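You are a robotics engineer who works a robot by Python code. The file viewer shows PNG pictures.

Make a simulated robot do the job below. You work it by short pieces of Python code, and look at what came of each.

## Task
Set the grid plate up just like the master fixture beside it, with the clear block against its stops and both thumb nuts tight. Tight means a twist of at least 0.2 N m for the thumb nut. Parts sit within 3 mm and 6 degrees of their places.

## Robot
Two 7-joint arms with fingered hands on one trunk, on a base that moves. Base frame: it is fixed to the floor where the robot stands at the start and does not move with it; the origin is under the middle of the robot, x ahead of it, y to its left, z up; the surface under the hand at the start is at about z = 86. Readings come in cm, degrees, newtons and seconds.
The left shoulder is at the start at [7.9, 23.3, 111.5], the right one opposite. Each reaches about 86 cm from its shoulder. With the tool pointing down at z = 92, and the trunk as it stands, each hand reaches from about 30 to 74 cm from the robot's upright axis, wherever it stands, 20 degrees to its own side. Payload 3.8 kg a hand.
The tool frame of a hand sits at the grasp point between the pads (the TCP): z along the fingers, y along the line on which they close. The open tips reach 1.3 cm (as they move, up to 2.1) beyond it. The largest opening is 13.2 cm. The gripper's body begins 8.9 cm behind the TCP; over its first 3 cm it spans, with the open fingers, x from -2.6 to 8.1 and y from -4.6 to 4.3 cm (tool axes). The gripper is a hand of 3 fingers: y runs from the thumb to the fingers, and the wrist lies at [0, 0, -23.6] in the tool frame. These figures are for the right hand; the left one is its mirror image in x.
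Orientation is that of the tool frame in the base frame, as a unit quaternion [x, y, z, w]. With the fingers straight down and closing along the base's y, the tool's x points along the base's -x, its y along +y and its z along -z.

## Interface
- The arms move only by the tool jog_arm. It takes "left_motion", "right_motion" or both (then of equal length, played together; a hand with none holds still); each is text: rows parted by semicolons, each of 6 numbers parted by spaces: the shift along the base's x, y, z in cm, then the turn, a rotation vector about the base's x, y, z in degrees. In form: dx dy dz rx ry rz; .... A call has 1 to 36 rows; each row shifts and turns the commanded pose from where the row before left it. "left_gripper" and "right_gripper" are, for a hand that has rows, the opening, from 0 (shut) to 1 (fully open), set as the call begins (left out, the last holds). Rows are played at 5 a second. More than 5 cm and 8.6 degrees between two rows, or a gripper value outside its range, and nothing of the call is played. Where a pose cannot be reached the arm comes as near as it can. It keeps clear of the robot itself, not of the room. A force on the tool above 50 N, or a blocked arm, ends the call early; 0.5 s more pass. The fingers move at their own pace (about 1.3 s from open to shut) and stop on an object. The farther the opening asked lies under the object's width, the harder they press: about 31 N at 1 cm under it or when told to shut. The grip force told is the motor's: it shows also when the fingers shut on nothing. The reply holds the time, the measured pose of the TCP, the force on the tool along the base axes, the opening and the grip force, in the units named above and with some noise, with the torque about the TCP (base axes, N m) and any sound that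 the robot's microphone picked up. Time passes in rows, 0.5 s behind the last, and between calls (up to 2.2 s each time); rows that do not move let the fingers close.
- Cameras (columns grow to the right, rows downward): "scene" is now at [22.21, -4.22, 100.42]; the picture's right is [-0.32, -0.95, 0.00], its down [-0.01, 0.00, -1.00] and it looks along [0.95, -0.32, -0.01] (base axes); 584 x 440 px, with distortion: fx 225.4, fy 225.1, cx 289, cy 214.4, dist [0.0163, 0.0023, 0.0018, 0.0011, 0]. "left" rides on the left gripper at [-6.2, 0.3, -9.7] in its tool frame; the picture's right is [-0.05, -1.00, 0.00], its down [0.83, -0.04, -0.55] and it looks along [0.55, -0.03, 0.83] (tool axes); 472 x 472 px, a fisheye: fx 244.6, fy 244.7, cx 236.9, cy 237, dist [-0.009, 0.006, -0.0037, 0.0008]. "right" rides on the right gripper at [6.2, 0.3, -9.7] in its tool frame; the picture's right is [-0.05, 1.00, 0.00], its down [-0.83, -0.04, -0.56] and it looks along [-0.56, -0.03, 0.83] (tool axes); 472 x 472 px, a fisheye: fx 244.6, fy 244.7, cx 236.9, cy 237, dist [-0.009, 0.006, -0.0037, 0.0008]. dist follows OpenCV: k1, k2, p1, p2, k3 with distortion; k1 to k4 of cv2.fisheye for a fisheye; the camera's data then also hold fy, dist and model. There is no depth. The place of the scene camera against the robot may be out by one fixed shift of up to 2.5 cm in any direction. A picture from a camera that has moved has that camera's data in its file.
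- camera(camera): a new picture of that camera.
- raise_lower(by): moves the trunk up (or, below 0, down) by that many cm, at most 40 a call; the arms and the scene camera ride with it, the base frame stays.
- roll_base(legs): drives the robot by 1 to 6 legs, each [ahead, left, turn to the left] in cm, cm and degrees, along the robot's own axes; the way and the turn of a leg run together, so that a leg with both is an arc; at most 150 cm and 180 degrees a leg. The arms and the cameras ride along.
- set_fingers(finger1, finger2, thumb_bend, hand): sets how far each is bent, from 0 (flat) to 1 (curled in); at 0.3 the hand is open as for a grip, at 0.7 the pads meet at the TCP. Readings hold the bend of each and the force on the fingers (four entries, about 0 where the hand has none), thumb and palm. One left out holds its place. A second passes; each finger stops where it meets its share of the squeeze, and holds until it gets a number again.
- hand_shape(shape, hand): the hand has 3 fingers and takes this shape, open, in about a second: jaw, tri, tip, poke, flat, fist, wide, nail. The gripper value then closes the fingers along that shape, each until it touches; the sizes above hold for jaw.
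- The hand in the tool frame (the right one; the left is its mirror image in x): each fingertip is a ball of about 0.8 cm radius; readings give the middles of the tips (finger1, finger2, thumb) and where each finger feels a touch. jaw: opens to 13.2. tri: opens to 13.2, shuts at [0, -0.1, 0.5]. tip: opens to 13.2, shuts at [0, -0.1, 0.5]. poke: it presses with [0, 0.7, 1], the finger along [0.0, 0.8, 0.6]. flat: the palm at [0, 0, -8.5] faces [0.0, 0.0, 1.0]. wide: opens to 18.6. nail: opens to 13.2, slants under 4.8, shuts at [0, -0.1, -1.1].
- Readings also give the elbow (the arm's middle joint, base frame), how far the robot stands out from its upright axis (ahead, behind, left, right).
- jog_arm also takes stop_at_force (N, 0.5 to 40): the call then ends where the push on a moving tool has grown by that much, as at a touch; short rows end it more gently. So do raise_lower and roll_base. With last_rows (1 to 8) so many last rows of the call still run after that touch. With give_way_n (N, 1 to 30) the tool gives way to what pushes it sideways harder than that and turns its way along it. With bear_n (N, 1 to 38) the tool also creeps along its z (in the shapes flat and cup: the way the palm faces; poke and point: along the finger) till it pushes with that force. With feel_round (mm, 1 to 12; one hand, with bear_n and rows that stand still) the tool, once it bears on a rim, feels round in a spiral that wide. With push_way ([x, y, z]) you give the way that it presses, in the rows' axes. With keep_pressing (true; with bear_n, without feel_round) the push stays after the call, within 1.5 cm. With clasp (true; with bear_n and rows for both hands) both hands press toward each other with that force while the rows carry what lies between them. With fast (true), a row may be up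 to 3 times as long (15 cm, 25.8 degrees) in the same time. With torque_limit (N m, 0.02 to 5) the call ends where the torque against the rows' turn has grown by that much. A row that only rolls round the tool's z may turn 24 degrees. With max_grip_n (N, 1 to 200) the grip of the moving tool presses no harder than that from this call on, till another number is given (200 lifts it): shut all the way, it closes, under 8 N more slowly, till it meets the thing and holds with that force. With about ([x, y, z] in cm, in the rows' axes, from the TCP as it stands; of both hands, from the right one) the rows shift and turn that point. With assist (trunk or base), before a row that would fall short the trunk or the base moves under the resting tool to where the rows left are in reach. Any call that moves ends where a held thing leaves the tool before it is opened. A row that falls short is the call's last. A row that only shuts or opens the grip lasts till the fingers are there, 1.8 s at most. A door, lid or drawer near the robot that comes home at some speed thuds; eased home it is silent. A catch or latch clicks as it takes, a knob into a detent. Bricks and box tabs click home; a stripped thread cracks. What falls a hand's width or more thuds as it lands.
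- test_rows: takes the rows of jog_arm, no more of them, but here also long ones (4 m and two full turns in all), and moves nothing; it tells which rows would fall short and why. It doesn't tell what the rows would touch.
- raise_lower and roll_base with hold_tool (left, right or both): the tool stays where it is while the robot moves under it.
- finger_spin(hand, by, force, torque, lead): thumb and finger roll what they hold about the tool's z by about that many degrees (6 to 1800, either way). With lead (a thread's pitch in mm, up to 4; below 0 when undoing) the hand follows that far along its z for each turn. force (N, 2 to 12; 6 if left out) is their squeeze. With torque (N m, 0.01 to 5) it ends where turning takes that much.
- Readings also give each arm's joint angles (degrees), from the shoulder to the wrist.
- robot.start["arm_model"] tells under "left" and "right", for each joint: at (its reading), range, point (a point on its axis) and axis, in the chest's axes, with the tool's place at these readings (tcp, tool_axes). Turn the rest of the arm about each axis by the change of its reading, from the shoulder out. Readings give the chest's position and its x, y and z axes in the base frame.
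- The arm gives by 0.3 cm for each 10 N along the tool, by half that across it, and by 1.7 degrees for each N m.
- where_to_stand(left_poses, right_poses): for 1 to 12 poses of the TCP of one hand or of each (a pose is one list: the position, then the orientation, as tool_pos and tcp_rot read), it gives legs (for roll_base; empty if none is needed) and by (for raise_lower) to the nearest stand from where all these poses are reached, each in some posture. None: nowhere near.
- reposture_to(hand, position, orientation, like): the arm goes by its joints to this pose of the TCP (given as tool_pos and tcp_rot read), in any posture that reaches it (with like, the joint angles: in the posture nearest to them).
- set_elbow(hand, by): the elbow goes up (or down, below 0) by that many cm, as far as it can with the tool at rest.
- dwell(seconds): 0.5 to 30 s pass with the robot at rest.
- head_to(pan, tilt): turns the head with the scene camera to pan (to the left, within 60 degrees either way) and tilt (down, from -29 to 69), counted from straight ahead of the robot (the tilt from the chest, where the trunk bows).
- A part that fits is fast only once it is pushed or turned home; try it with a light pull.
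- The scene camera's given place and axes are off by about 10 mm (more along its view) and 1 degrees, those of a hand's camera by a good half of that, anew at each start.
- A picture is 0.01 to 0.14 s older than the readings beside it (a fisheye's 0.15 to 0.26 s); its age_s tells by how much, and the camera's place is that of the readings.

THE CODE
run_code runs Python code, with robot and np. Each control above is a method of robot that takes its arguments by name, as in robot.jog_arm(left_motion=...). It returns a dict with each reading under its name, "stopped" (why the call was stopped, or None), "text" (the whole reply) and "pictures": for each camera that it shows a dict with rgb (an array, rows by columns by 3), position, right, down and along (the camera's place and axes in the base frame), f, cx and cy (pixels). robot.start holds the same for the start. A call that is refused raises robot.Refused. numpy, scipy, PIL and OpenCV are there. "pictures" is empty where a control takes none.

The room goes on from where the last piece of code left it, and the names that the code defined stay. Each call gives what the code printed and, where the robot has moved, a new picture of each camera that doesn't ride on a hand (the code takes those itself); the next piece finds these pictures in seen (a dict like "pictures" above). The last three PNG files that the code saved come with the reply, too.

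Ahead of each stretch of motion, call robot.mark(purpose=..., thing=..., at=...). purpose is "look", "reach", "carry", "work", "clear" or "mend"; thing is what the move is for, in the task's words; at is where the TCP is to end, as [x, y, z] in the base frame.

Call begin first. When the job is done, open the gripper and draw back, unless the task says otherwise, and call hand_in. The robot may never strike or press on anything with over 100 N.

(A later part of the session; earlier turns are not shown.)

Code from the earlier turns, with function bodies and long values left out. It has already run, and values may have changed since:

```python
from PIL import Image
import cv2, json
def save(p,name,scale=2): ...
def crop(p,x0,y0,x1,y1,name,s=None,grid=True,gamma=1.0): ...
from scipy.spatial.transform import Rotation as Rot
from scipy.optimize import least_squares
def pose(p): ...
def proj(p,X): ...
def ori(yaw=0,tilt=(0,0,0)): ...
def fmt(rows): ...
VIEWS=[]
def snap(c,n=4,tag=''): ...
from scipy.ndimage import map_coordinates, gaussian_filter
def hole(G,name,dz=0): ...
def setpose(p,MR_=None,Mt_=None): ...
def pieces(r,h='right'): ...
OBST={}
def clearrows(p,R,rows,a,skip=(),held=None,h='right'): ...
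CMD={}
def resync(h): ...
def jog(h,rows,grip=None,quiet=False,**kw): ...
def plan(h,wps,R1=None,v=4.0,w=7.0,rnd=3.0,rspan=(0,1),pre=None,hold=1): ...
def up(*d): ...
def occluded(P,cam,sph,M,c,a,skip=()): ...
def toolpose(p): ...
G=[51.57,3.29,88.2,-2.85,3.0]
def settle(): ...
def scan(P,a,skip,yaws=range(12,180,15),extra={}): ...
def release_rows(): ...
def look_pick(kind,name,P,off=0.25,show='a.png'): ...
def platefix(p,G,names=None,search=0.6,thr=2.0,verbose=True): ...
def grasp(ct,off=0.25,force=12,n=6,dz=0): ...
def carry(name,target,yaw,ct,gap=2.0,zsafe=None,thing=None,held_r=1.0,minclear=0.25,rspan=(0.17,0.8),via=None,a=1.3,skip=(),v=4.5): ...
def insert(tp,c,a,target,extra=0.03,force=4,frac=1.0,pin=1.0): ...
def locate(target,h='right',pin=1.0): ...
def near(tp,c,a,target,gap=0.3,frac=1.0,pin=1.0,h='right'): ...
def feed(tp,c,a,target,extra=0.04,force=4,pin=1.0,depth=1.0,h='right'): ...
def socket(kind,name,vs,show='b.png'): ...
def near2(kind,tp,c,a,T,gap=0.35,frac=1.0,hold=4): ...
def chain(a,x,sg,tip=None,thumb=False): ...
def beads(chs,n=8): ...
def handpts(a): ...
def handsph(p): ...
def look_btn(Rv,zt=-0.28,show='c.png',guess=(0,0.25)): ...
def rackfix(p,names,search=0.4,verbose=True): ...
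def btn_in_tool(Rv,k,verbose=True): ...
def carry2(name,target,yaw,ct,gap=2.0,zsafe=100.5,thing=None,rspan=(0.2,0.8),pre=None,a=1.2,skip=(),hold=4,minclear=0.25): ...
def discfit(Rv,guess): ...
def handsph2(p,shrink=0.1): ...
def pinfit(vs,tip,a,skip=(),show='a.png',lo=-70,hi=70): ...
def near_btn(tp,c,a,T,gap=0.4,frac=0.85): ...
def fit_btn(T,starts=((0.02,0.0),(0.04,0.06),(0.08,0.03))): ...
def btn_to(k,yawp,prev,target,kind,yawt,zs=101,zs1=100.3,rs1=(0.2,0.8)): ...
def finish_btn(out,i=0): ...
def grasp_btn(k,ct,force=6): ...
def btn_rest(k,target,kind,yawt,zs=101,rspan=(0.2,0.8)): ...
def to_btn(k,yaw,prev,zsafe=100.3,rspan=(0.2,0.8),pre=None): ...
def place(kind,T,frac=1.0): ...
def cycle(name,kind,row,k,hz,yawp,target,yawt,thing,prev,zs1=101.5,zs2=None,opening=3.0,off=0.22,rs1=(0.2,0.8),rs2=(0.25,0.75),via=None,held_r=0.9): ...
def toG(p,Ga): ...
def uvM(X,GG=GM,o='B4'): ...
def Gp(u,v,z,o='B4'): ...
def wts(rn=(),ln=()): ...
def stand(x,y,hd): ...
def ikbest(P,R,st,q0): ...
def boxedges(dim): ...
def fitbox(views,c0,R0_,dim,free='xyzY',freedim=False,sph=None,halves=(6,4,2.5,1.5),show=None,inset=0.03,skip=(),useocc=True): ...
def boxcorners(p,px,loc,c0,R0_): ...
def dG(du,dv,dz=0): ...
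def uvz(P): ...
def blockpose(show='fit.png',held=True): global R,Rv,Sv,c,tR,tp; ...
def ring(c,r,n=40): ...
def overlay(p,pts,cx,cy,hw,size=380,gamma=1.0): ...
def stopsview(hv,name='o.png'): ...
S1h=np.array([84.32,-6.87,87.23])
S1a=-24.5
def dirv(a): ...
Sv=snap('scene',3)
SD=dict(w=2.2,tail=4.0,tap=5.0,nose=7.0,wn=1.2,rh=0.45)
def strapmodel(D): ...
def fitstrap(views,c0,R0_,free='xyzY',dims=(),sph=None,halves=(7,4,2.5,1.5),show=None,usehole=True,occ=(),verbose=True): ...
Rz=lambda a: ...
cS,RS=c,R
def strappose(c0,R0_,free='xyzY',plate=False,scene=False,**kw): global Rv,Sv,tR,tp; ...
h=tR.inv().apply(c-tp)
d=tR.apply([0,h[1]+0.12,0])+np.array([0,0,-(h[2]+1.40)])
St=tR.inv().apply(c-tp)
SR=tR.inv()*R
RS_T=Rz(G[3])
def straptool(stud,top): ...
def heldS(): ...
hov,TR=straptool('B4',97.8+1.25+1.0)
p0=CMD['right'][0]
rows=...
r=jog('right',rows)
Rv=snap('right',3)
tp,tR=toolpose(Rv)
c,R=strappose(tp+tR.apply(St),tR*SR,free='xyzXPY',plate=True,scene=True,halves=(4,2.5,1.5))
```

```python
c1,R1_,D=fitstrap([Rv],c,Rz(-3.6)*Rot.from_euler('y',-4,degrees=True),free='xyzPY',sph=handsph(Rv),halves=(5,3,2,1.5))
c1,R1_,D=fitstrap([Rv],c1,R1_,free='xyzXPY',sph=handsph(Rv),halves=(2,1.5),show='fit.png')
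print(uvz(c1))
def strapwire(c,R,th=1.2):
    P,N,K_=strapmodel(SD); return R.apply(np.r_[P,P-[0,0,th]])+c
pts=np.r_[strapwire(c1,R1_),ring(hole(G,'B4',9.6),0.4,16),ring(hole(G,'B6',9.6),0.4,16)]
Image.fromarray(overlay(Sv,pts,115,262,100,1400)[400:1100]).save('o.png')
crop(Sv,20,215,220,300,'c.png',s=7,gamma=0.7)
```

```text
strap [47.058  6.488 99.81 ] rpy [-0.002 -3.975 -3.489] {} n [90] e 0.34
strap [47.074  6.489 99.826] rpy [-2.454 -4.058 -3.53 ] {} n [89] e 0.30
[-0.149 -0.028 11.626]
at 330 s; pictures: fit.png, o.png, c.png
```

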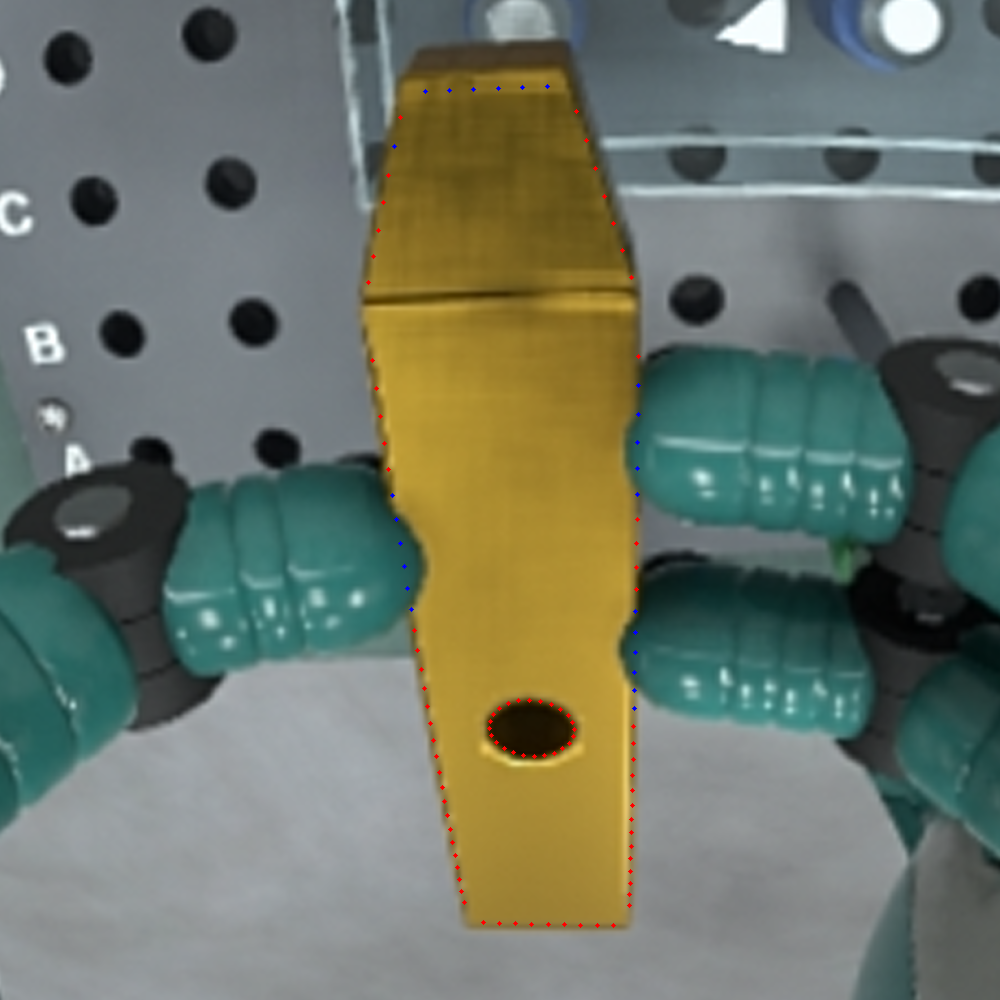

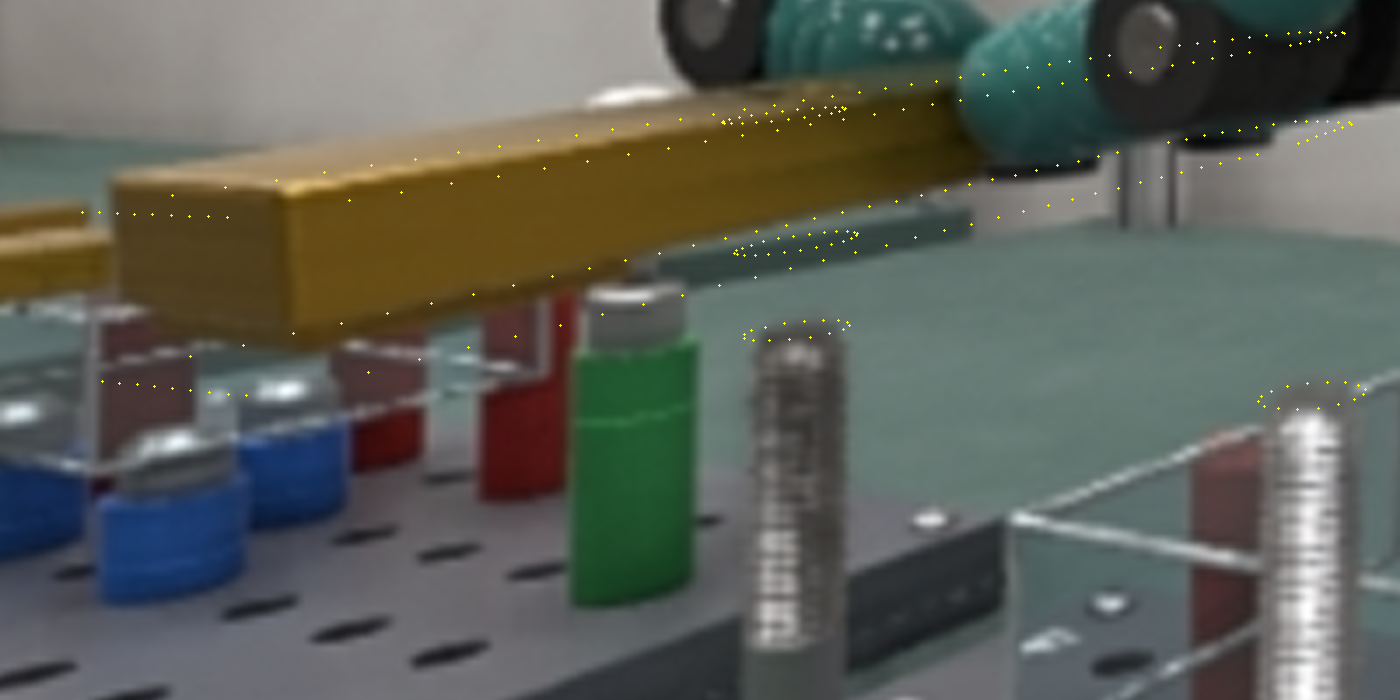

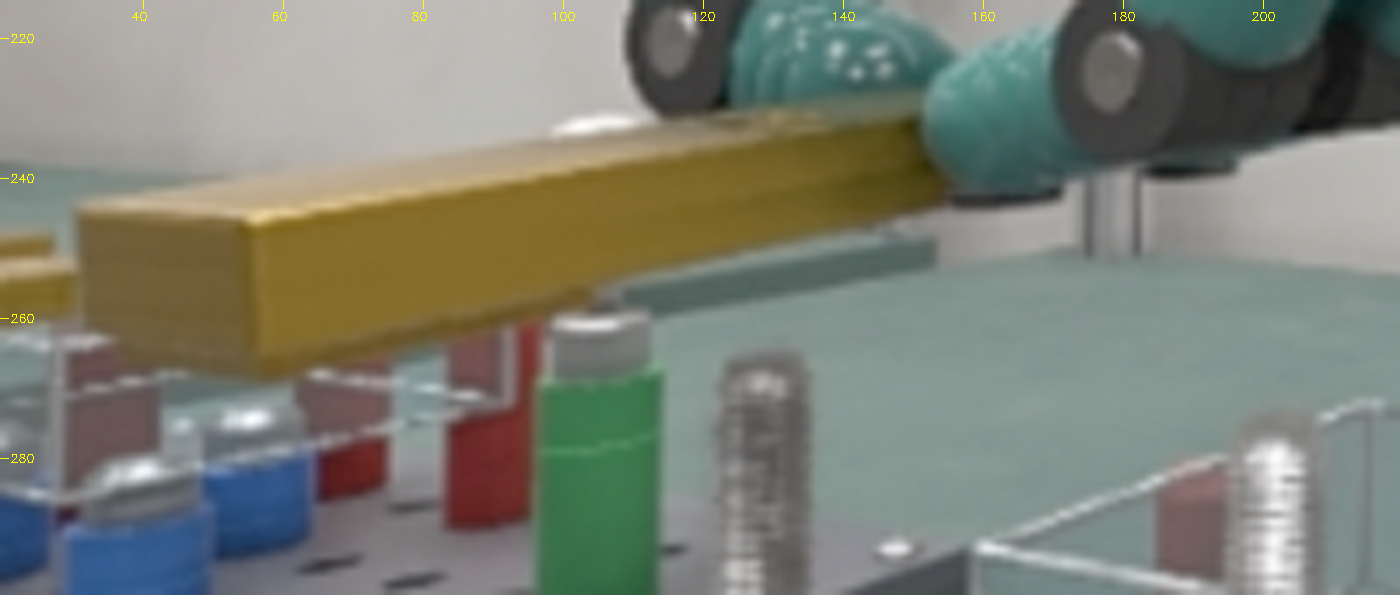

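```python
def scan(p,a,b,img,sign=0,w=8):
    a=np.array(a,float);b=np.array(b,float); n=int(np.linalg.norm(b-a)*10); P=a+(b-a)*np.linspace(0,1,n)[:,None]
    v=map_coordinates(img,[P[:,1],P[:,0]],order=3,mode='nearest'); g=v[2*w:]-v[:-2*w]; g=np.abs(g) if sign==0 else g*sign
    return P[g.argmax()+w]
def peak(p,a,b,img):
    a=np.array(a,float);b=np.array(b,float); n=int(np.linalg.norm(b-a)*10); P=a+(b-a)*np.linspace(0,1,n)[:,None]
    v=map_coordinates(img,[P[:,1],P[:,0]],order=3,mode='nearest'); return P[v.argmax()]
F=Sv['fl']; lum=F.mean(2); yel=F[...,0]-F[...,2]
top=[scan(Sv,(x,245.5-(x-56)*0.155-2),(x,245.5-(x-56)*0.155+3.5),lum,-1) for x in range(60,150,8)]
vl=[scan(Sv,(26,y),(35,y),lum,-1) for y in (246,250)]
vn=[scan(Sv,(52,y),(59,y),lum,+1) for y in (250,254,258,262)]
bot=[scan(Sv,(x,255-(x-110)*0.235-3),(x,255-(x-110)*0.235+3),yel,-1) for x in range(112,152,6)]
print(np.round(top,1),np.round(vl,1),np.round(vn,1),np.round(bot,1))
crop(Rv,205,255,260,335,'a.png',s=13)
```

```text
[[ 60.  245.7]
 [ 68.  244.6]
 [ 76.  242.9]
 [ 84.  242. ]
 [ 92.  240.6]
 [100.  239.4]
 [108.  237.7]
 [116.  236.8]
 [124.  235.4]
 [132.  234.1]
 [140.  232.3]
 [148.  231.5]] [[ 30.2 246. ]
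 [ 30.4 250. ]] [[ 55.8 250. ]
 [ 55.8 254. ]
 [ 56.4 258. ]
 [ 56.5 262. ]] [[112.  253.5]
 [118.  252.3]
 [124.  250.7]
 [130.  249.5]
 [136.  248.3]
 [142.  247.1]
 [148.  245.5]]
at 330 s; pictures: a.png
```

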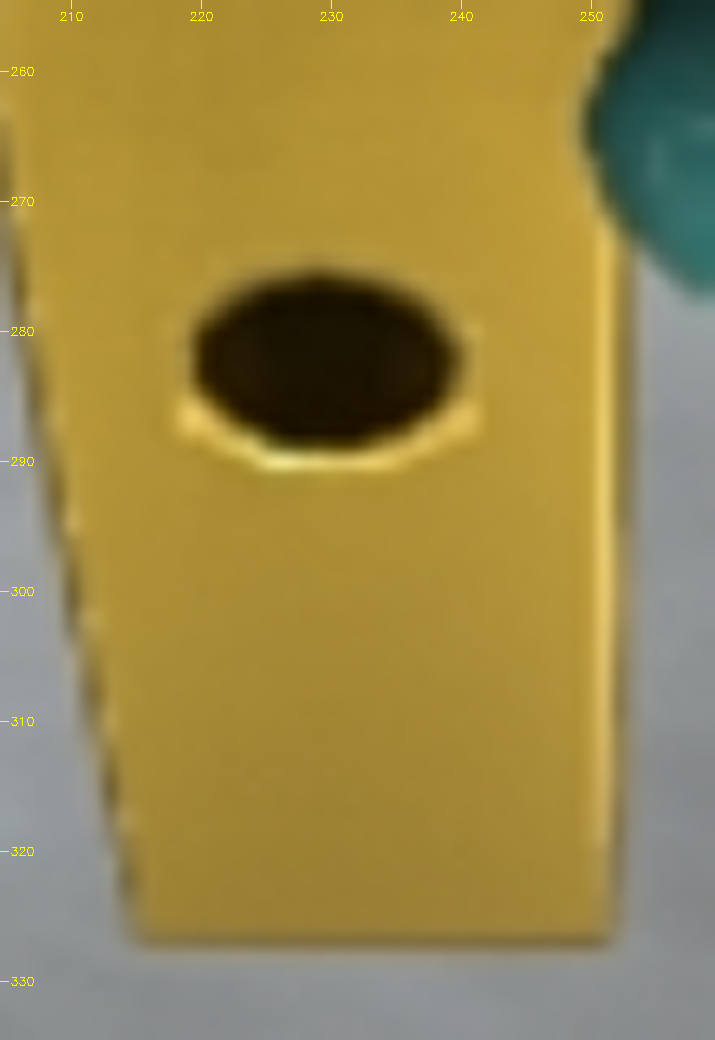

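```python
def strapobs(p,c,R,D,half,sph):
    # returns list of (local point, local tangent, image point, image normal)
    F=p['fl']; blue=F[...,2]; lum=F.mean(2); cam=pose(p)[1]; cl=R.inv().apply(cam-c); w=D['w']/2; L=[]
    if p['cam']!='scene':
        for sg in(-1,1):
            if sg*cl[1]<w:
                for u in np.linspace(-D['tail']+0.3,D['tap']-0.3,30): L.append(((u,sg*w,-0.02),(1,0,0),(0,sg,0),blue,+1))
        for v in np.linspace(-0.85,0.85,9): L.append(((-D['tail'],v,-0.02),(0,1,0),(-1,0,0),blue,+1))
        for v in np.linspace(-0.9,0.9,9): L.append(((D['tap'],v,0),(0,1,0),(1,0,0),lum,'valley'))
        for a in np.linspace(0,2*np.pi,24,endpoint=False): L.append(((D['rh']*np.cos(a),D['rh']*np.sin(a),-0.02),(-np.sin(a),np.cos(a),0),(np.cos(a),np.sin(a),0),np.sqrt(lum+1)*12,+1))
    else:
        for u in np.linspace(-D['tail']+0.3,D['tap']-0.3,24):
            L.append(((u,w,-0.02),(1,0,0),(0,0,1),blue,+1))
            L.append(((u,-w,-0.04),(1,0,0),(0,0,1),lum,+1))
            if u>-0.8: L.append(((u,-w,-D['th']),(1,0,0),(0,0,-1),blue,+1))
        for z in np.linspace(-0.15,-0.8,5):
            L.append(((-D['tail'],w,z),(0,0,1),(-0.7,0.7,0),blue,+1))
    P=R.apply([l[0] for l in L])+c; T=R.apply([l[1] for l in L]); N=R.apply([l[2] for l in L])
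    uv=proj(p,P); t=proj(p,P+0.01*T)-uv; t/=np.linalg.norm(t,axis=1)[:,None]; nn=np.c_[-t[:,1],t[:,0]]; nn*=np.sign(((proj(p,P+0.01*N)-uv)*nn).sum(1))[:,None]
    ok=~occluded(P,cam,sph,dict(seg=[]),c,np.array([0,0,1.]),[n for n in OBST if not n.startswith('stud')] if p['cam']=='scene' else [n for n in OBST if not n.startswith('stud')])
    E=np.zeros_like(uv); H,W=lum.shape
    for i,l in enumerate(L):
        s=np.arange(-half-1.2,half+1.21,0.1); Q=uv[i]+nn[i]*s[:,None]; v=map_coordinates(l[3],[Q[:,1],Q[:,0]],order=3,mode='nearest',prefilter=False)
        g=(np.minimum(v[24:],v[:-24])-v[12:-12])*2 if l[4]=='valley' else (v[22:-2]-v[2:-22]); ss=s[12:-12]
        k=(np.maximum(g,0)*np.exp(-0.5*(ss/half)**2)).argmax()
        while 0<k<len(g)-1 and max(g[k-1],g[k+1])>g[k]: k+=1 if g[k+1]>g[k-1] else -1
        E[i]=uv[i]+nn[i]*ss[k]; ok[i]&=(g[k]>8)&(0<k<len(g)-1)&(3<uv[i,0]<W-4)&(3<uv[i,1]<H-4)
    return L,ok,E,nn
def localpts(p,c,R,D):
    return None
def fitstrap2(views,c0,R0_,free='xyzXPY',dims=(),sph=None,halves=(5,3,2,1.5),show=None,verbose=True,prior=None):
    idx=[i for i,k in enumerate('xyzXPY') if k in free]
    def st(x):
        v=np.zeros(6); v[idx]=x[:len(idx)]; D=dict(SD)
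        for j,k in enumerate(dims): D[k]+=x[len(idx)+j]
        return c0+v[:3],Rot.from_rotvec(v[3:],degrees=True)*R0_,D
    x=np.zeros(len(idx)+len(dims))
    for half in halves:
        c,R,D=st(x); obs=[]
        for p in views:
            hh=half if p['cam']!='scene' else max(1.5,half*0.7); sp=sph if not callable(sph) else sph(p)
            L,ok,E,nn=strapobs(p,c,R,D,hh,sp); P0=np.array([l[0] for l in L]); J=[]
            for k in dims:
                D2=dict(D); D2[k]+=1e-3; J.append((np.array([l[0] for l in strapobs(p,c,R,D2,0.3,None)[0]])-P0)/1e-3)
            obs.append((p,ok,E,nn,P0,J))
        xd=x[len(idx):].copy()
        def pts(x,o):
            c,R,D=st(x); P=o[4]+sum(Jk*dk for Jk,dk in zip(o[5],x[len(idx):]-xd)); return R.apply(P)+c
        f=lambda x: np.r_[np.concatenate([((proj(o[0],pts(x,o))-o[2])*o[3]).sum(1)[o[1]]/0.35 for o in obs]),x/4]
        s=least_squares(f,x,loss='cauchy',f_scale=1.5 if half<3 else 5); x=s.x
    c,R,D=st(x)
    if show:
        ims=[]
        for o in obs:
            p=o[0]; uv=proj(p,pts(x,o)); m=(uv.min(0)+uv.max(0))/2; hw=int((uv.max(0)-uv.min(0)).max()/2*1.15+4); x0,y0=int(m[0]-hw),int(m[1]-hw); S=1000 if len(obs)==1 else 760; sc=S/(2*hw)
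            A=np.array([[sc,0,(-x0+0.5)*sc-0.5],[0,sc,(-y0+0.5)*sc-0.5]]); im=cv2.warpAffine(p['rgb'],A,(S,S),flags=cv2.INTER_CUBIC)
            for q,k in zip(uv,o[1]): cv2.circle(im,tuple(int(round(z)) for z in A@[*q,1]),2,(255,0,0) if k else (0,0,255),-1)
            ims.append(im)
        Image.fromarray(np.concatenate(ims,1)).save(show)
    if verbose: print('strap',c,'rpy',R.as_euler('xyz',degrees=True),{k:round(float(D[k]),3) for k in dims},'n',[int(o[1].sum()) for o in obs],'e %.2f'%(np.median(np.abs(s.fun))*0.35))
    return c,R,D
SD['th']=1.1
hv=[v for v in VIEWS if v['cam']=='right']
Vs_hover,Vs_strad,Vs_grip=hv[-5],hv[-4],hv[-3]
print([np.round(v['position'],1) for v in hv[-6:]])
for V in (Vs_hover,Vs_strad):
    fitstrap2([V],cS,RS,free='xyY',dims=('w','tail','tap','rh'),sph=handsph(V),halves=(3,2,1.5))
c2,R2_,D=fitstrap2([Rv],c1,R1_,sph=handsph(Rv))
c2,R2_,D=fitstrap2([Rv,Sv],c2+[0.1,0,0.15],Rz(-3.6)*Rot.from_euler('y',-4,degrees=True),dims=('w','tail','tap','rh','th'),sph=handsph(Rv),show='fit.png')
print(uvz(c2))
```

```text
[array([ 53.9,  -3. , 103.4]), array([ 92.1, -45.4, 100.4]), array([ 92.4, -45.7,  95.9]), array([ 92.2, -45.6,  95.5]), array([ 55.8,   5.5, 108.5]), array([ 55.8,   5.5, 108.5])]
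strap [ 94.782 -37.422  87.221] rpy [   0.     0.  -104.2] {'w': 2.231, 'tail': 4.096, 'tap': 5.02, 'rh': 0.368} n [89] e 0.16
strap [ 94.682 -37.44   87.221] rpy [   0.       0.    -104.665] {'w': 2.006, 'tail': 4.036, 'tap': 5.034, 'rh': 0.461} n [69] e 0.15
strap [ 47.245   6.468 100.062] rpy [ 0.366 -4.194 -3.374] {} n [85] e 0.20
Traceback (most recent call last):
  File "code123", line 69, in <module>
    c2,R2_,D=fitstrap2([Rv,Sv],c2+[0.1,0,0.15],Rz(-3.6)*Rot.from_euler('y',-4,degrees=True),dims=('w','tail','tap','rh','th'),sph=handsph(Rv),show='fit.png')
             ~~~~~~~~~^^^^^^^^^^^^^^^^^^^^^^^^^^^^^^^^^^^^^^^^^^^^^^^^^^^^^^^^^^^^^^^^^^^^^^^^^^^^^^^^^^^^^^^^^^^^^^^^^^^^^^^^^^^^^^^^^^^^^^^^^^^^^^^^^^^^^^^
  File "code123", line 44, in fitstrap2
    D2=dict(D); D2[k]+=1e-3; J.append((np.array([l[0] for l in strapobs(p,c,R,D2,0.3,None)[0]])-P0)/1e-3)
                                       ~~~~~~~~~~~~~~~~~~~~~~~~~~~~~~~~~~~~~~~~~~~~~~~~~~~~~~~~^~~
ValueError: operands could not be broadcast together with shapes (68,3) (69,3)
at 330 s; pictures: none, as the robot has not moved
```

```python
c2,R2_,D=fitstrap2([Rv,Sv],c2,R2_,dims=('th',),sph=handsph(Rv),show='fit.png',halves=(3,2,1.5))
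print(uvz(c2), 'bottom of hole',uvz(c2+R2_.apply([0,0,-D['th']])))
# stud positions as the scene camera sees them
for n in ('B4','B6'):
    res=[]
    for z in np.linspace(5.0,9.2,8):
        C=hole(G,n,z); v=C-pose(Sv)[1]; side=np.cross(v,[0,0,1]); side/=np.linalg.norm(side)
        ed=[]
        for sg in (-1,1):
            s=np.arange(0.2,0.62,0.005); uv=proj(Sv,C+sg*s[:,None]*side); val=np.stack([map_coordinates(Sv['fl'][...,k],[uv[:,1],uv[:,0]],order=3) for k in range(3)],1)
            ch=val[:,1]-val[:,0]; g=np.linalg.norm(val[20:]-val[:-20],axis=1); ed.append(sg*s[g.argmax()+10])
        res.append((round(z,1),round(np.mean(ed),2),round(ed[1]-ed[0],2)))
    print(n,res)
```

```text
strap [ 47.251   6.468 100.061] rpy [-0.169 -4.364 -3.35 ] {'th': 0.976} n [85, 27] e 0.20
[ 0.029 -0.041 11.861] bottom of hole [ 0.103 -0.045 10.888]
B4 [(np.float64(5.0), np.float64(0.01), np.float64(0.75)), (np.float64(5.6), np.float64(0.02), np.float64(0.74)), (np.float64(6.2), np.float64(-0.02), np.float64(0.71)), (np.float64(6.8), np.float64(0.07), np.float64(0.65)), (np.float64(7.4), np.float64(0.07), np.float64(0.65)), (np.float64(8.0), np.float64(0.07), np.float64(0.63)), (np.float64(8.6), np.float64(0.06), np.float64(0.62)), (np.float64(9.2), np.float64(0.03), np.float64(0.65))]
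B6 [(np.float64(5.0), np.float64(0.0), np.float64(0.79)), (np.float64(5.6), np.float64(0.01), np.float64(0.79)), (np.float64(6.2), np.float64(-0.03), np.float64(0.84)), (np.float64(6.8), np.float64(-0.06), np.float64(0.61)), (np.float64(7.4), np.float64(0.0), np.float64(0.5)), (np.float64(8.0), np.float64(0.01), np.float64(0.8)), (np.float64(8.6), np.float64(-0.07), np.float64(0.63)), (np.float64(9.2), np.float64(0.0), np.float64(0.5))]
at 330 s; pictures: fit.png
```

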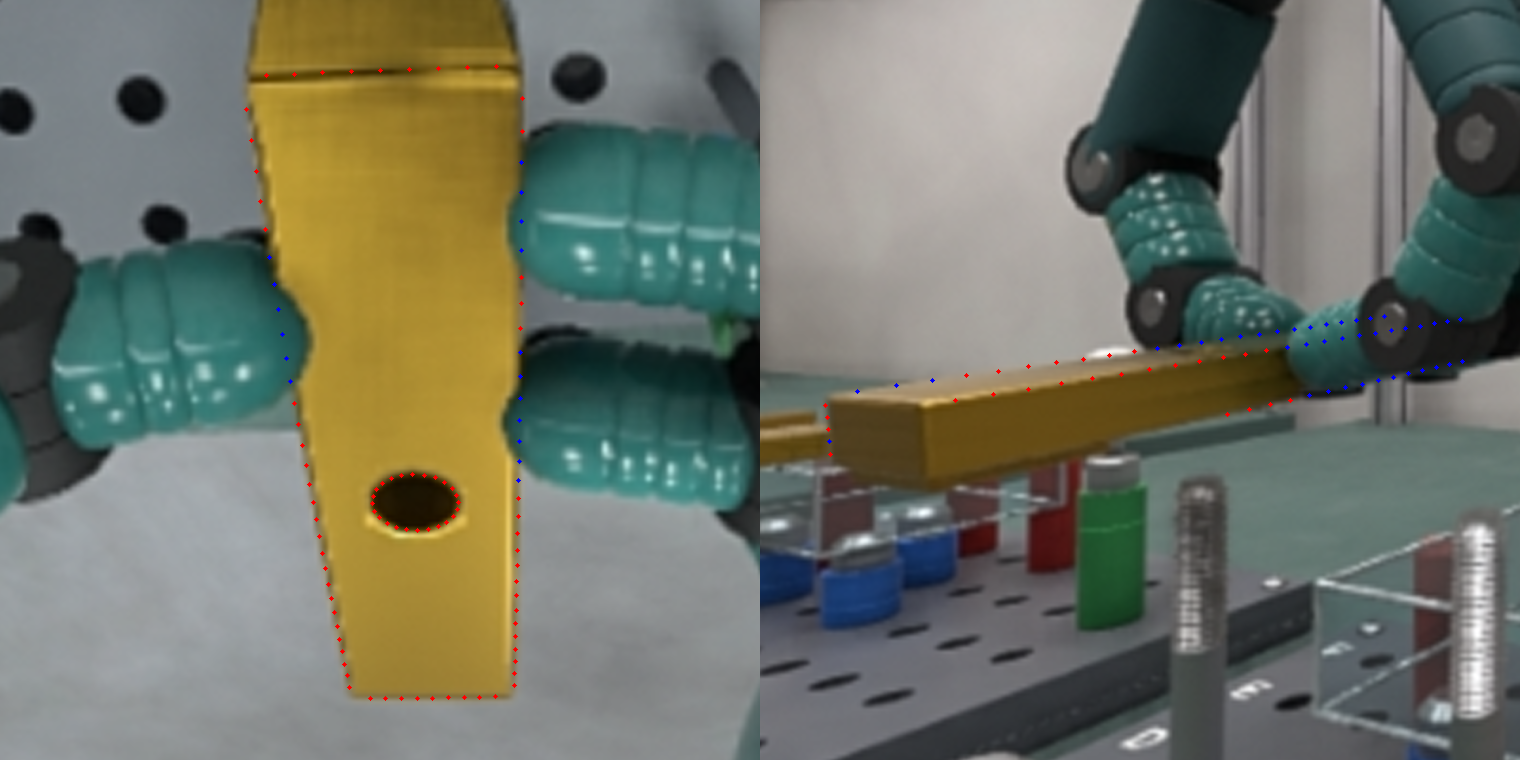

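```python
SD['th']=1.0
def strapmove(c,R,target,frac=1.0):
    Rd=Rot.from_rotvec((Rz(G[3])*R.inv()).as_rotvec()*frac); return np.array(target)+Rd.apply(tp-c)-tp,Rd
def strappose2(c0=None,R0_=None,held=True,show='fit.png',scene=True):
    global Rv,Sv,tp,tR,St,SR
    Rv=snap('right',3); setpose(Rv); platefix(Rv,G); V=[Rv]; tp,tR=toolpose(Rv)
    if scene: Sv=snap('scene',3); platefix(Sv,G); V.append(Sv)
    if c0 is None: c0,R0_=tp+tR.apply(St),tR*SR
    c,R,D=fitstrap2([Rv],c0,R0_,sph=handsph(Rv),show=None if scene else show)
    if scene: c,R,D=fitstrap2(V,c,R,sph=handsph(Rv),show=show,halves=(3,2,1.5))
    if held: St=tR.inv().apply(c-tp); SR=tR.inv()*R
    print('tool',tp,'in tool',tR.inv().apply(c-tp),'axis',(tR.inv()*R).as_matrix()[:,0],'| hole top uvz',uvz(c),'bottom',uvz(c+R.apply([0,0,-1.0])),'yaw err %.2f'%(R.as_euler('xyz',degrees=True)[2]-G[3])); return c,R
c,R=c2,R2_; St=tR.inv().apply(c-tp); SR=tR.inv()*R
d,Rd=strapmove(c,R,hole(G,'B4',9.6+1.0+0.35)); rv=Rd.as_rotvec(degrees=True); print(d,rv)
f=np.array([0.15,0.3,0.3,0.18,0.07]); rows=np.r_[np.c_[np.outer(f,d),np.outer(f,rv)],np.zeros((4,6))]
r=jog('right',rows,stop_at_force=3); pieces(r)
c,R=strappose2()
```

```text
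[-0.118  0.072 -1.088] [0.405 4.348 0.506]
t 331.7 stopped: None | pos [49.49  6.14 97.57] z [-0.072  0.004 -0.997] y [-0.054 -0.999 -0.   ] | F [0.0, -0.4, -2.9] T [-0.01, -0.01, 0.02] | w 1.66 g 12.0 | J [119.5, 41.2, -69.2, 100.9, -74.8, 93.4, 35.7]
   >> right joints allow a turn about the tool's z of: [140.0, -210.0]
tips [[1.26, 1.51, -1.09], [-1.25, 1.47, -1.15], [-0.03, -1.86, -1.18]] ff [4.5, 4.8, 0.0, 0.1, 9.4, 0.0] touch [[1.14, 0.89, -1.13], [-1.23, 1.03, -1.13], [-0.01, -1.32, -1.24]] meanF [0.04, -0.33, -2.1]
right holes 29 rms 0.09
scene holes 11 rms 0.06
strap [47.19   6.618 99.004] rpy [ 0.975 -0.078 -2.94 ] {} n [84] e 0.28
strap [47.215  6.612 99.029] rpy [ 1.118 -0.374 -2.981] {} n [84, 26] e 0.29
tool [49.455  6.285 97.68 ] in tool [-2.345 -0.201 -1.186] axis [ 0.997 -0.004 -0.078] | hole top uvz [-0.015  0.101 10.829] bottom [-0.008  0.121  9.83 ] yaw err -0.13
at 332 s; pictures: scene, fit.png
```

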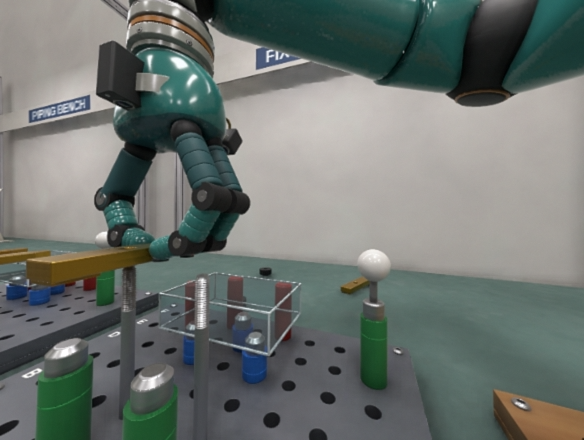

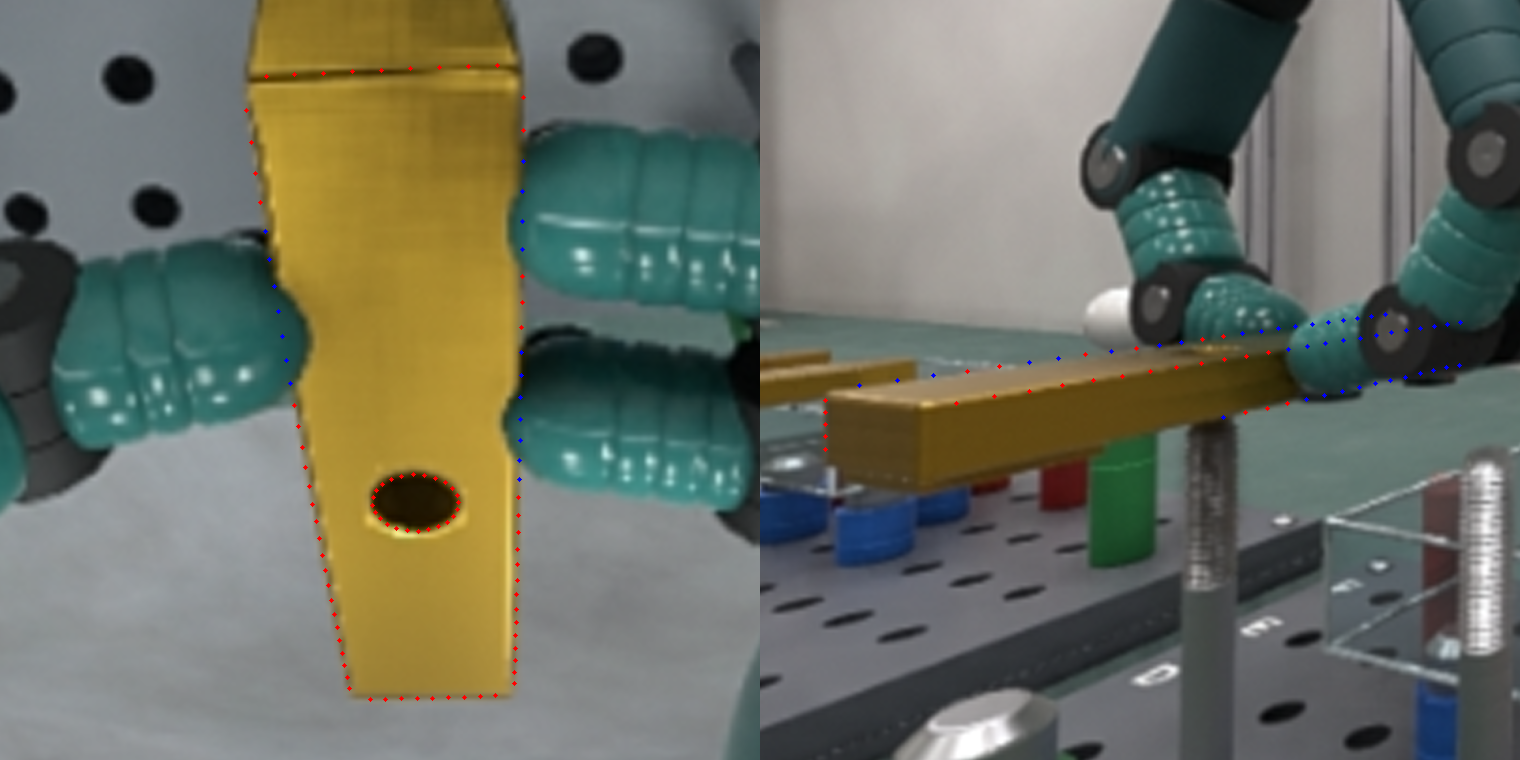

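```python
e=uvz(c+R.apply([0,0,-0.8])); d=dG(-e[0],-e[1])
rows=np.r_[[list(d*0.7)+[0,0,0],list(d*0.3)+[0,0,0]],up(0,-0.08,-0.1,-0.1,-0.12,-0.15,-0.2,-0.25,-0.25,-0.2,-0.1,0,0,0)]
r=jog('right',rows,stop_at_force=2.2); pieces(r)
c,R=strappose2()
```

```text
t 335.1 stopped: None | pos [49.51  6.19 96.2 ] z [-0.072  0.004 -0.997] y [-0.054 -0.999 -0.   ] | F [0.2, 0.1, -1.4] T [-0.01, -0.02, 0.0] | w 1.66 g 12.0 | J [118.0, 41.0, -70.1, 101.7, -76.3, 92.2, 35.8]
   >> right joints allow a turn about the tool's z of: [140.0, -210.0]
tips [[1.26, 1.51, -1.09], [-1.25, 1.47, -1.15], [-0.03, -1.86, -1.18]] ff [5.2, 4.6, 0.1, 0.1, 9.7, 0.0] touch [[1.12, 0.83, -1.09], [-1.18, 1.08, -1.12], [0.0, -1.18, -1.1]] meanF [-0.04, -0.44, -1.9]
right holes 27 rms 0.14
scene holes 11 rms 0.08
strap [47.265  6.564 97.435] rpy [ 0.5   -1.509 -2.883] {} n [64] e 0.13
strap [47.285  6.554 97.445] rpy [ 2.171 -1.76  -2.935] {} n [63, 21] e 0.17
tool [49.525  6.27  96.151] in tool [-2.338 -0.159 -1.131] axis [ 0.995 -0.005 -0.102] | hole top uvz [0.058 0.047 9.245] bottom [0.088 0.085 8.246] yaw err -0.08
at 335 s; pictures: scene, fit.png
```

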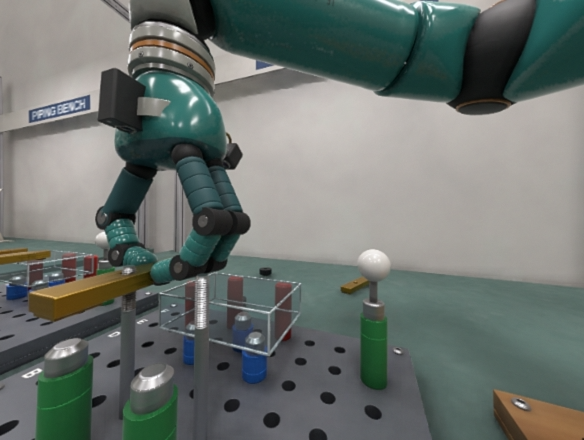

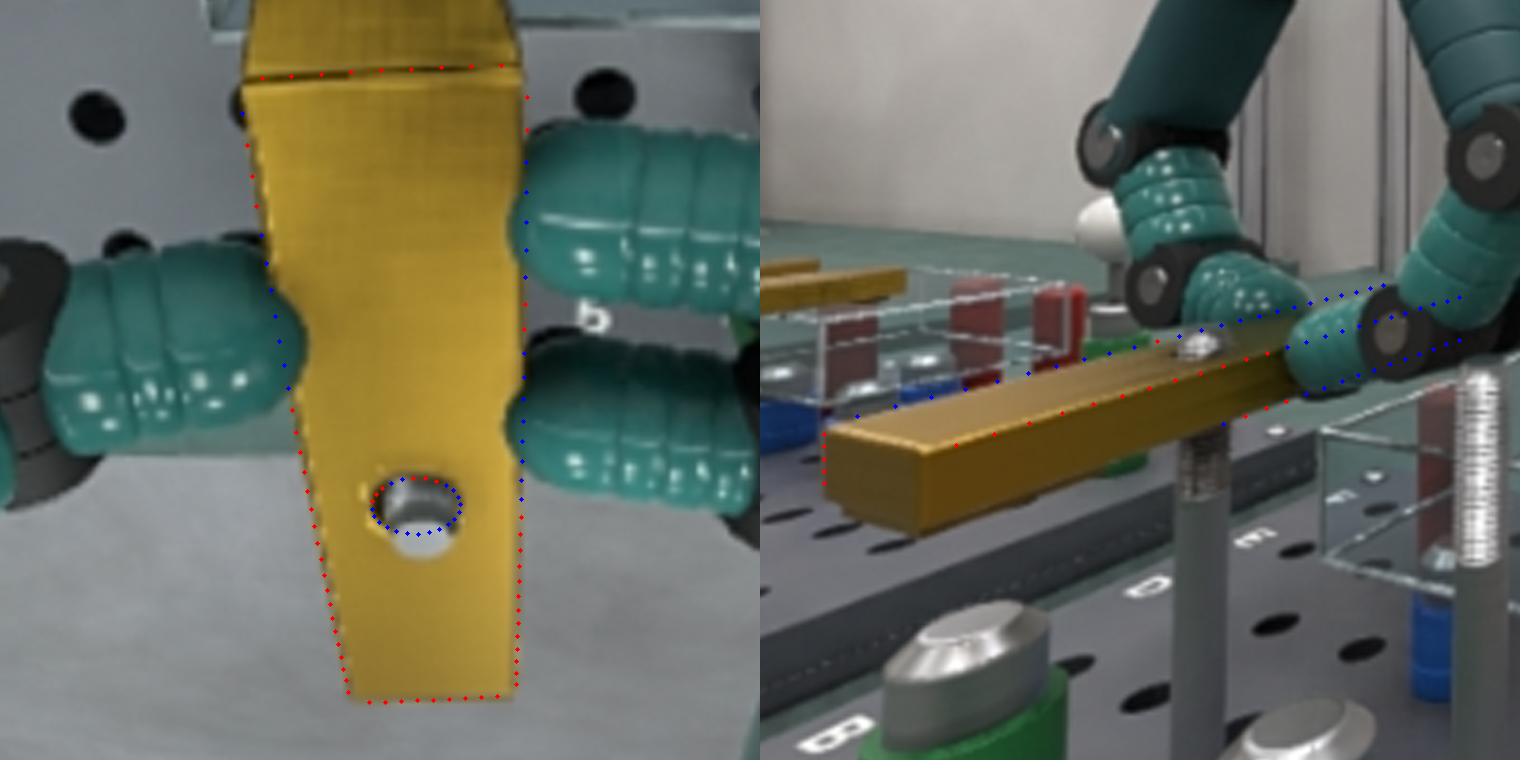

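```python
Rd=Rot.from_rotvec([0,1.6,0.08],degrees=True); d=Rd.apply(tp-c)-(tp-c)+dG(-0.05,-0.04); rv=Rd.as_rotvec(degrees=True); print(d)
rows=np.array(up(-0.15,-0.3,-0.35,-0.35,-0.25,-0.17,-0.12,-0.1,-0.08,0,0,0),float)
f=np.array([0.3,0.4,0.3]); rows[:3]+=np.c_[np.outer(f,d),np.outer(f,rv)]
r=jog('right',rows,stop_at_force=3); pieces(r)
c,R=strappose2()
crop(Sv,10,260,230,400,'c.png',s=6,gamma=0.75)
```

```text
[-0.089 -0.034 -0.062]
t 337.7 stopped: None | pos [49.35  6.06 94.3 ] z [-0.096  0.005 -0.995] y [-0.056 -0.998  0.001] | F [1.7, -0.3, -0.6] T [0.02, -0.05, 0.0] | w 1.68 g 11.9 | J [115.7, 41.2, -70.5, 102.5, -77.3, 90.4, 35.6]
   >> right joints allow a turn about the tool's z of: [140.0, -210.0]
tips [[1.26, 1.51, -1.09], [-1.25, 1.47, -1.15], [-0.03, -1.86, -1.18]] ff [5.2, 4.8, 0.0, 0.0, 10.3, 0.0] touch [[1.26, 1.02, -1.07], [-1.26, 1.0, -1.07], [0.05, -1.24, -1.21]] meanF [2.08, 0.34, -1.23]
right holes 24 rms 0.10
scene holes 12 rms 0.10
strap [47.176  6.427 95.694] rpy [ 3.204 -0.014 -3.19 ] {} n [59] e 0.14
strap [47.167  6.431 95.683] rpy [ 2.945  0.075 -3.102] {} n [57, 24] e 0.12
tool [49.356  6.136 94.295] in tool [-2.326 -0.17  -1.17 ] axis [ 0.995 -0.003 -0.095] | hole top uvz [-0.054 -0.082  7.483] bottom [-0.055 -0.03   6.485] yaw err -0.25
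at 338 s; pictures: scene, fit.png, c.png
```

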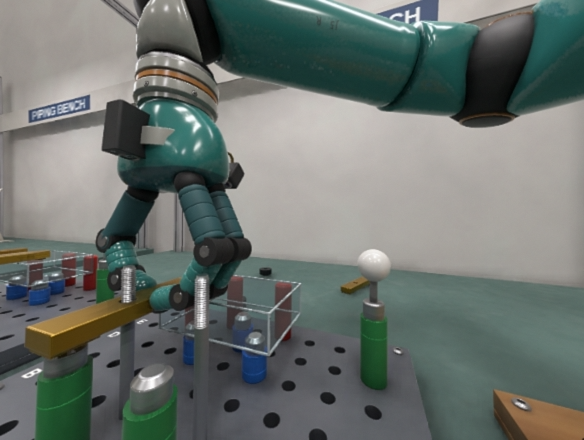

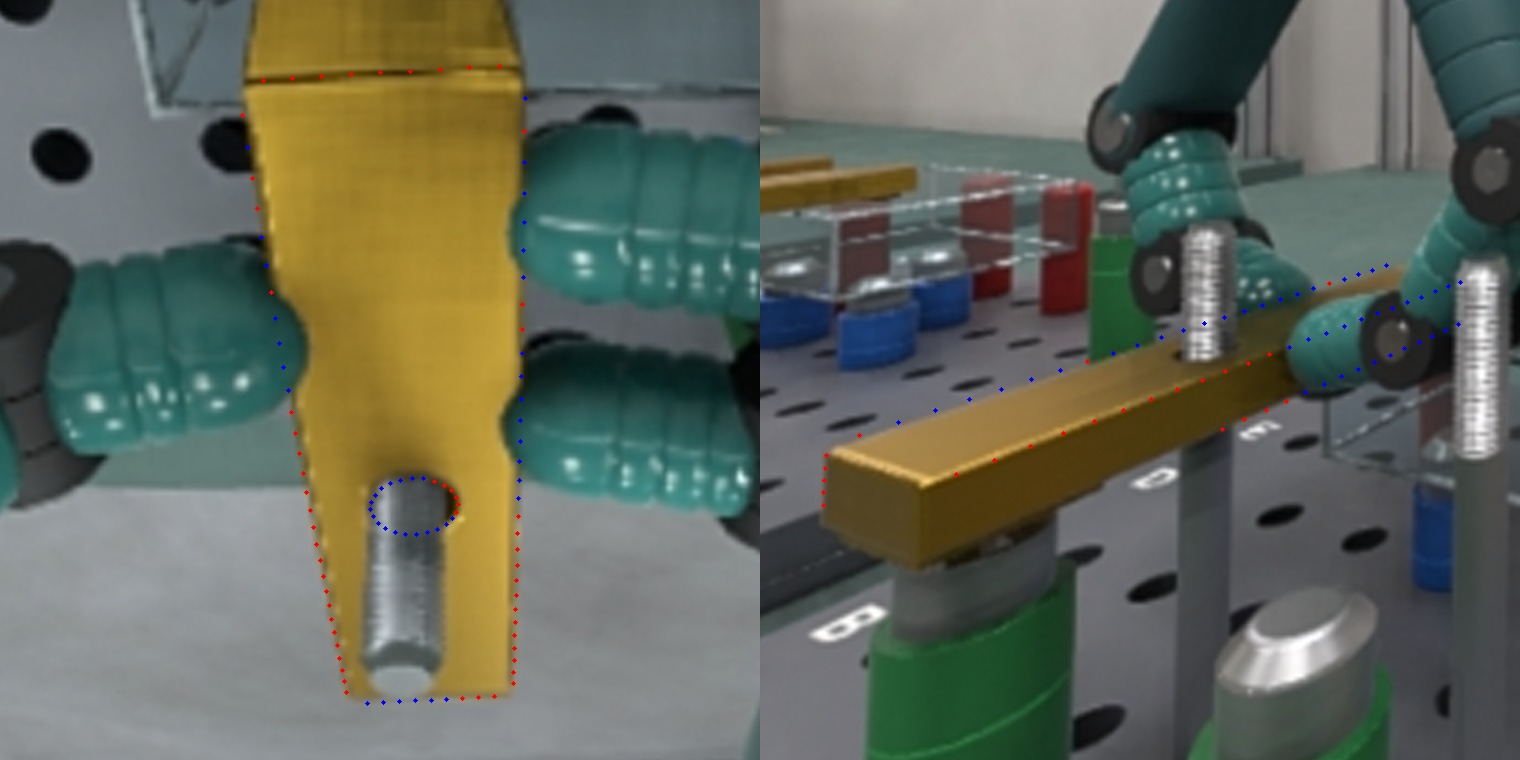

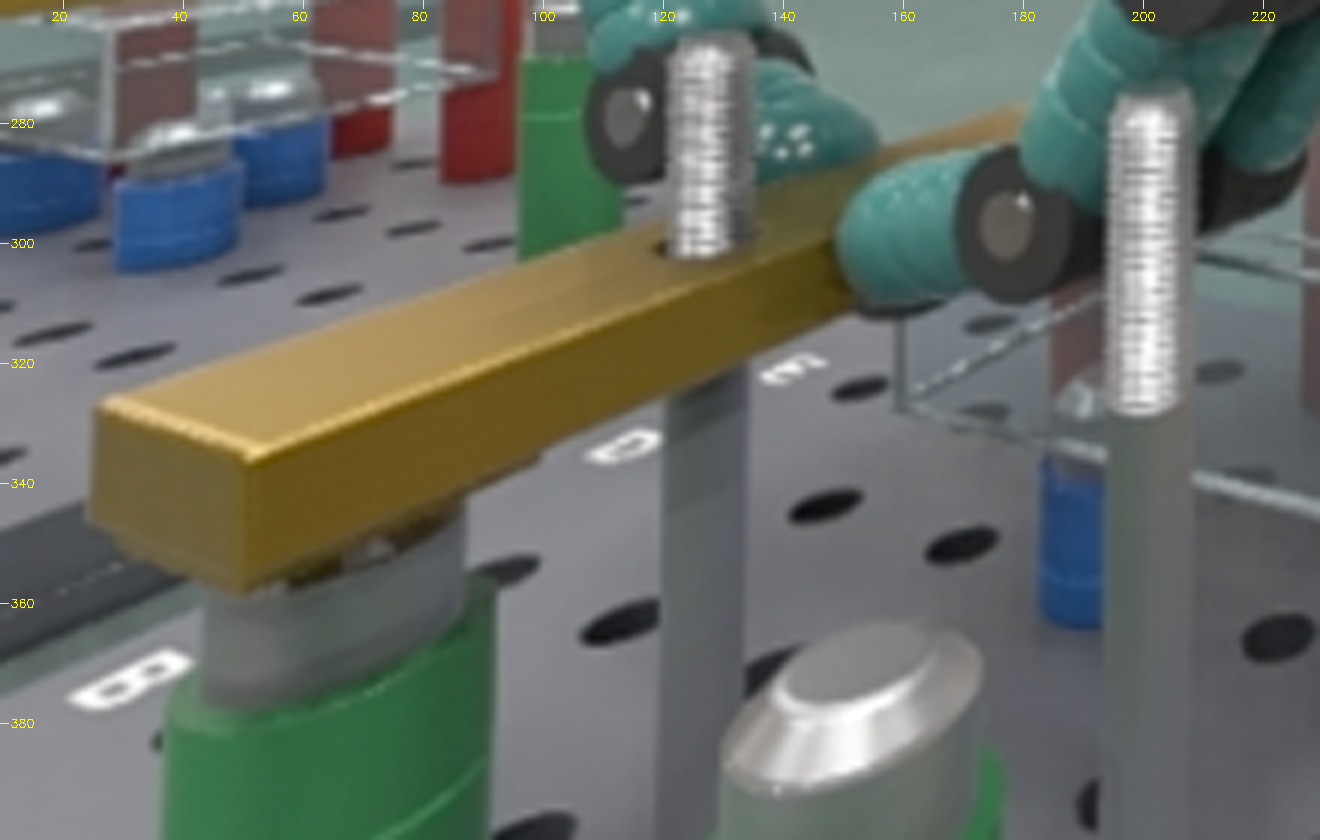

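```python
rows=np.r_[[list(dG(0.04,0.03,-0.04))+[0,0,0],list(dG(0.02,0.02,-0.05))+[0,0,0]],up(-0.04,0,0,0)]
r=jog('right',rows,stop_at_force=3.5); pieces(r)
c,R=strappose2(show=None)
```

```text
t 339.2 stopped: stopped in row 5 (right hand): the force on the tool changed by as much as was asked; the commanded pose now lies on the row's line, as far along as the tool got | pos [49.38  6.11 94.27] z [-0.096  0.005 -0.995] y [-0.054 -0.999  0.001] | F [0.3, -0.1, -0.8] T [-0.02, -0.06, 0.01] | w 1.7 g 12.1 | J [115.7, 41.1, -70.6, 102.3, -77.3, 90.4, 35.4]
   >> right joints allow a turn about the tool's z of: [140.0, -210.0]
   >> stopped in row 5 (right hand): the force on the tool changed by as much as was asked; the commanded pose now lies on the row's line, as far along as the tool got
tips [[1.26, 1.51, -1.09], [-1.25, 1.47, -1.15], [-0.03, -1.86, -1.18]] ff [5.5, 5.2, 0.0, 0.0, 10.5, 0.0] touch [[1.09, 0.82, -1.07], [-1.23, 0.95, -1.13], [0.01, -1.2, -1.21]] meanF [1.11, -0.57, 1.61]
right holes 23 rms 0.12
scene holes 12 rms 0.11
strap [47.189  6.475 95.682] rpy [ 1.349 -0.356 -2.915] {} n [55] e 0.10
strap [47.168  6.486 95.629] rpy [-0.443 -0.465 -2.855] {} n [53, 31] e 0.20
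tool [49.384  6.184 94.264] in tool [-2.351 -0.175 -1.143] axis [ 0.994 -0.007 -0.105] | hole top uvz [-0.056 -0.027  7.429] bottom [-0.048 -0.035  6.429] yaw err -0.01
at 339 s; pictures: scene
```

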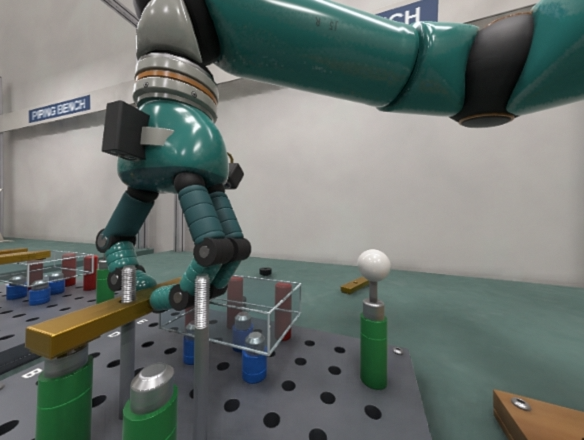

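```python
cS4,RS4=c,R
p0=CMD['right'][0]
robot.mark(purpose='clear',thing='strap clamp on B4',at=[float(x) for x in np.round(p0+[0,0,3],1)])
r=jog('right',up(0.03,0.07,0.1,0.2),grip=3.5/13.2); pieces(r)
GU=2.15; g1=S1h+GU*dirv(S1a); hov=np.r_[g1[:2],88.6]; p0=CMD['right'][0]
rows=plan('right',[p0+[0.3,0,4.2],np.array([68,0,98.5]),hov+[-1.5,0.5,3],hov],ori(S1a+180),v=4.2,w=5,rnd=3.0,rspan=(0.15,0.9),pre=up(0.6,1.0),hold=5)
print(len(rows),clearrows(*CMD['right'],rows,2.7)); print(np.round(rows[:7],2))
c,R=strappose2(cS4,RS4,held=False)
```

```text
t 341.4 stopped: None | pos [49.3   6.19 94.66] z [-0.1    0.005 -0.995] y [-0.056 -0.998  0.001] | F [-0.3, -0.2, 0.8] T [0.01, -0.03, 0.0] | w 3.41 g 0.0 | J [115.9, 41.2, -70.3, 102.2, -76.9, 90.7, 35.4]
   >> right joints allow a turn about the tool's z of: [140.0, -210.0]
tips [[1.19, 2.48, -1.12], [-1.2, 2.4, -1.1], [-0.02, -2.74, -1.18]] ff [0.0, 0.1, 0.1, 0.0, 0.1, 0.0] touch None meanF None
20 (0.02, 'studB6', 0)
[[ 0.    0.    0.6   0.    0.    0.  ]
 [ 0.    0.    1.    0.    0.    0.  ]
 [ 0.12  0.    1.01 -0.   -0.   -0.  ]
 [ 2.17 -0.66  1.51 -0.   -0.   -0.  ]
 [ 3.86 -1.29 -0.04 -0.07 -0.25 -1.02]
 [ 3.86 -1.29 -0.08 -0.18 -0.66 -2.68]
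 [ 3.86 -1.29 -0.08 -0.18 -0.66 -2.68]]
right holes 24 rms 0.09
scene holes 12 rms 0.10
strap [47.204  6.462 95.703] rpy [ 2.639 -0.434 -2.88 ] {} n [74] e 0.19
strap [47.166  6.47  95.655] rpy [ 1.696 -0.131 -2.88 ] {} n [68, 32] e 0.22
tool [49.355  6.172 94.481] in tool [-2.306 -0.175 -0.955] axis [ 0.995 -0.006 -0.099] | hole top uvz [-0.057 -0.043  7.455] bottom [-0.054 -0.013  6.455] yaw err -0.03
at 341 s; pictures: scene, fit.png
```

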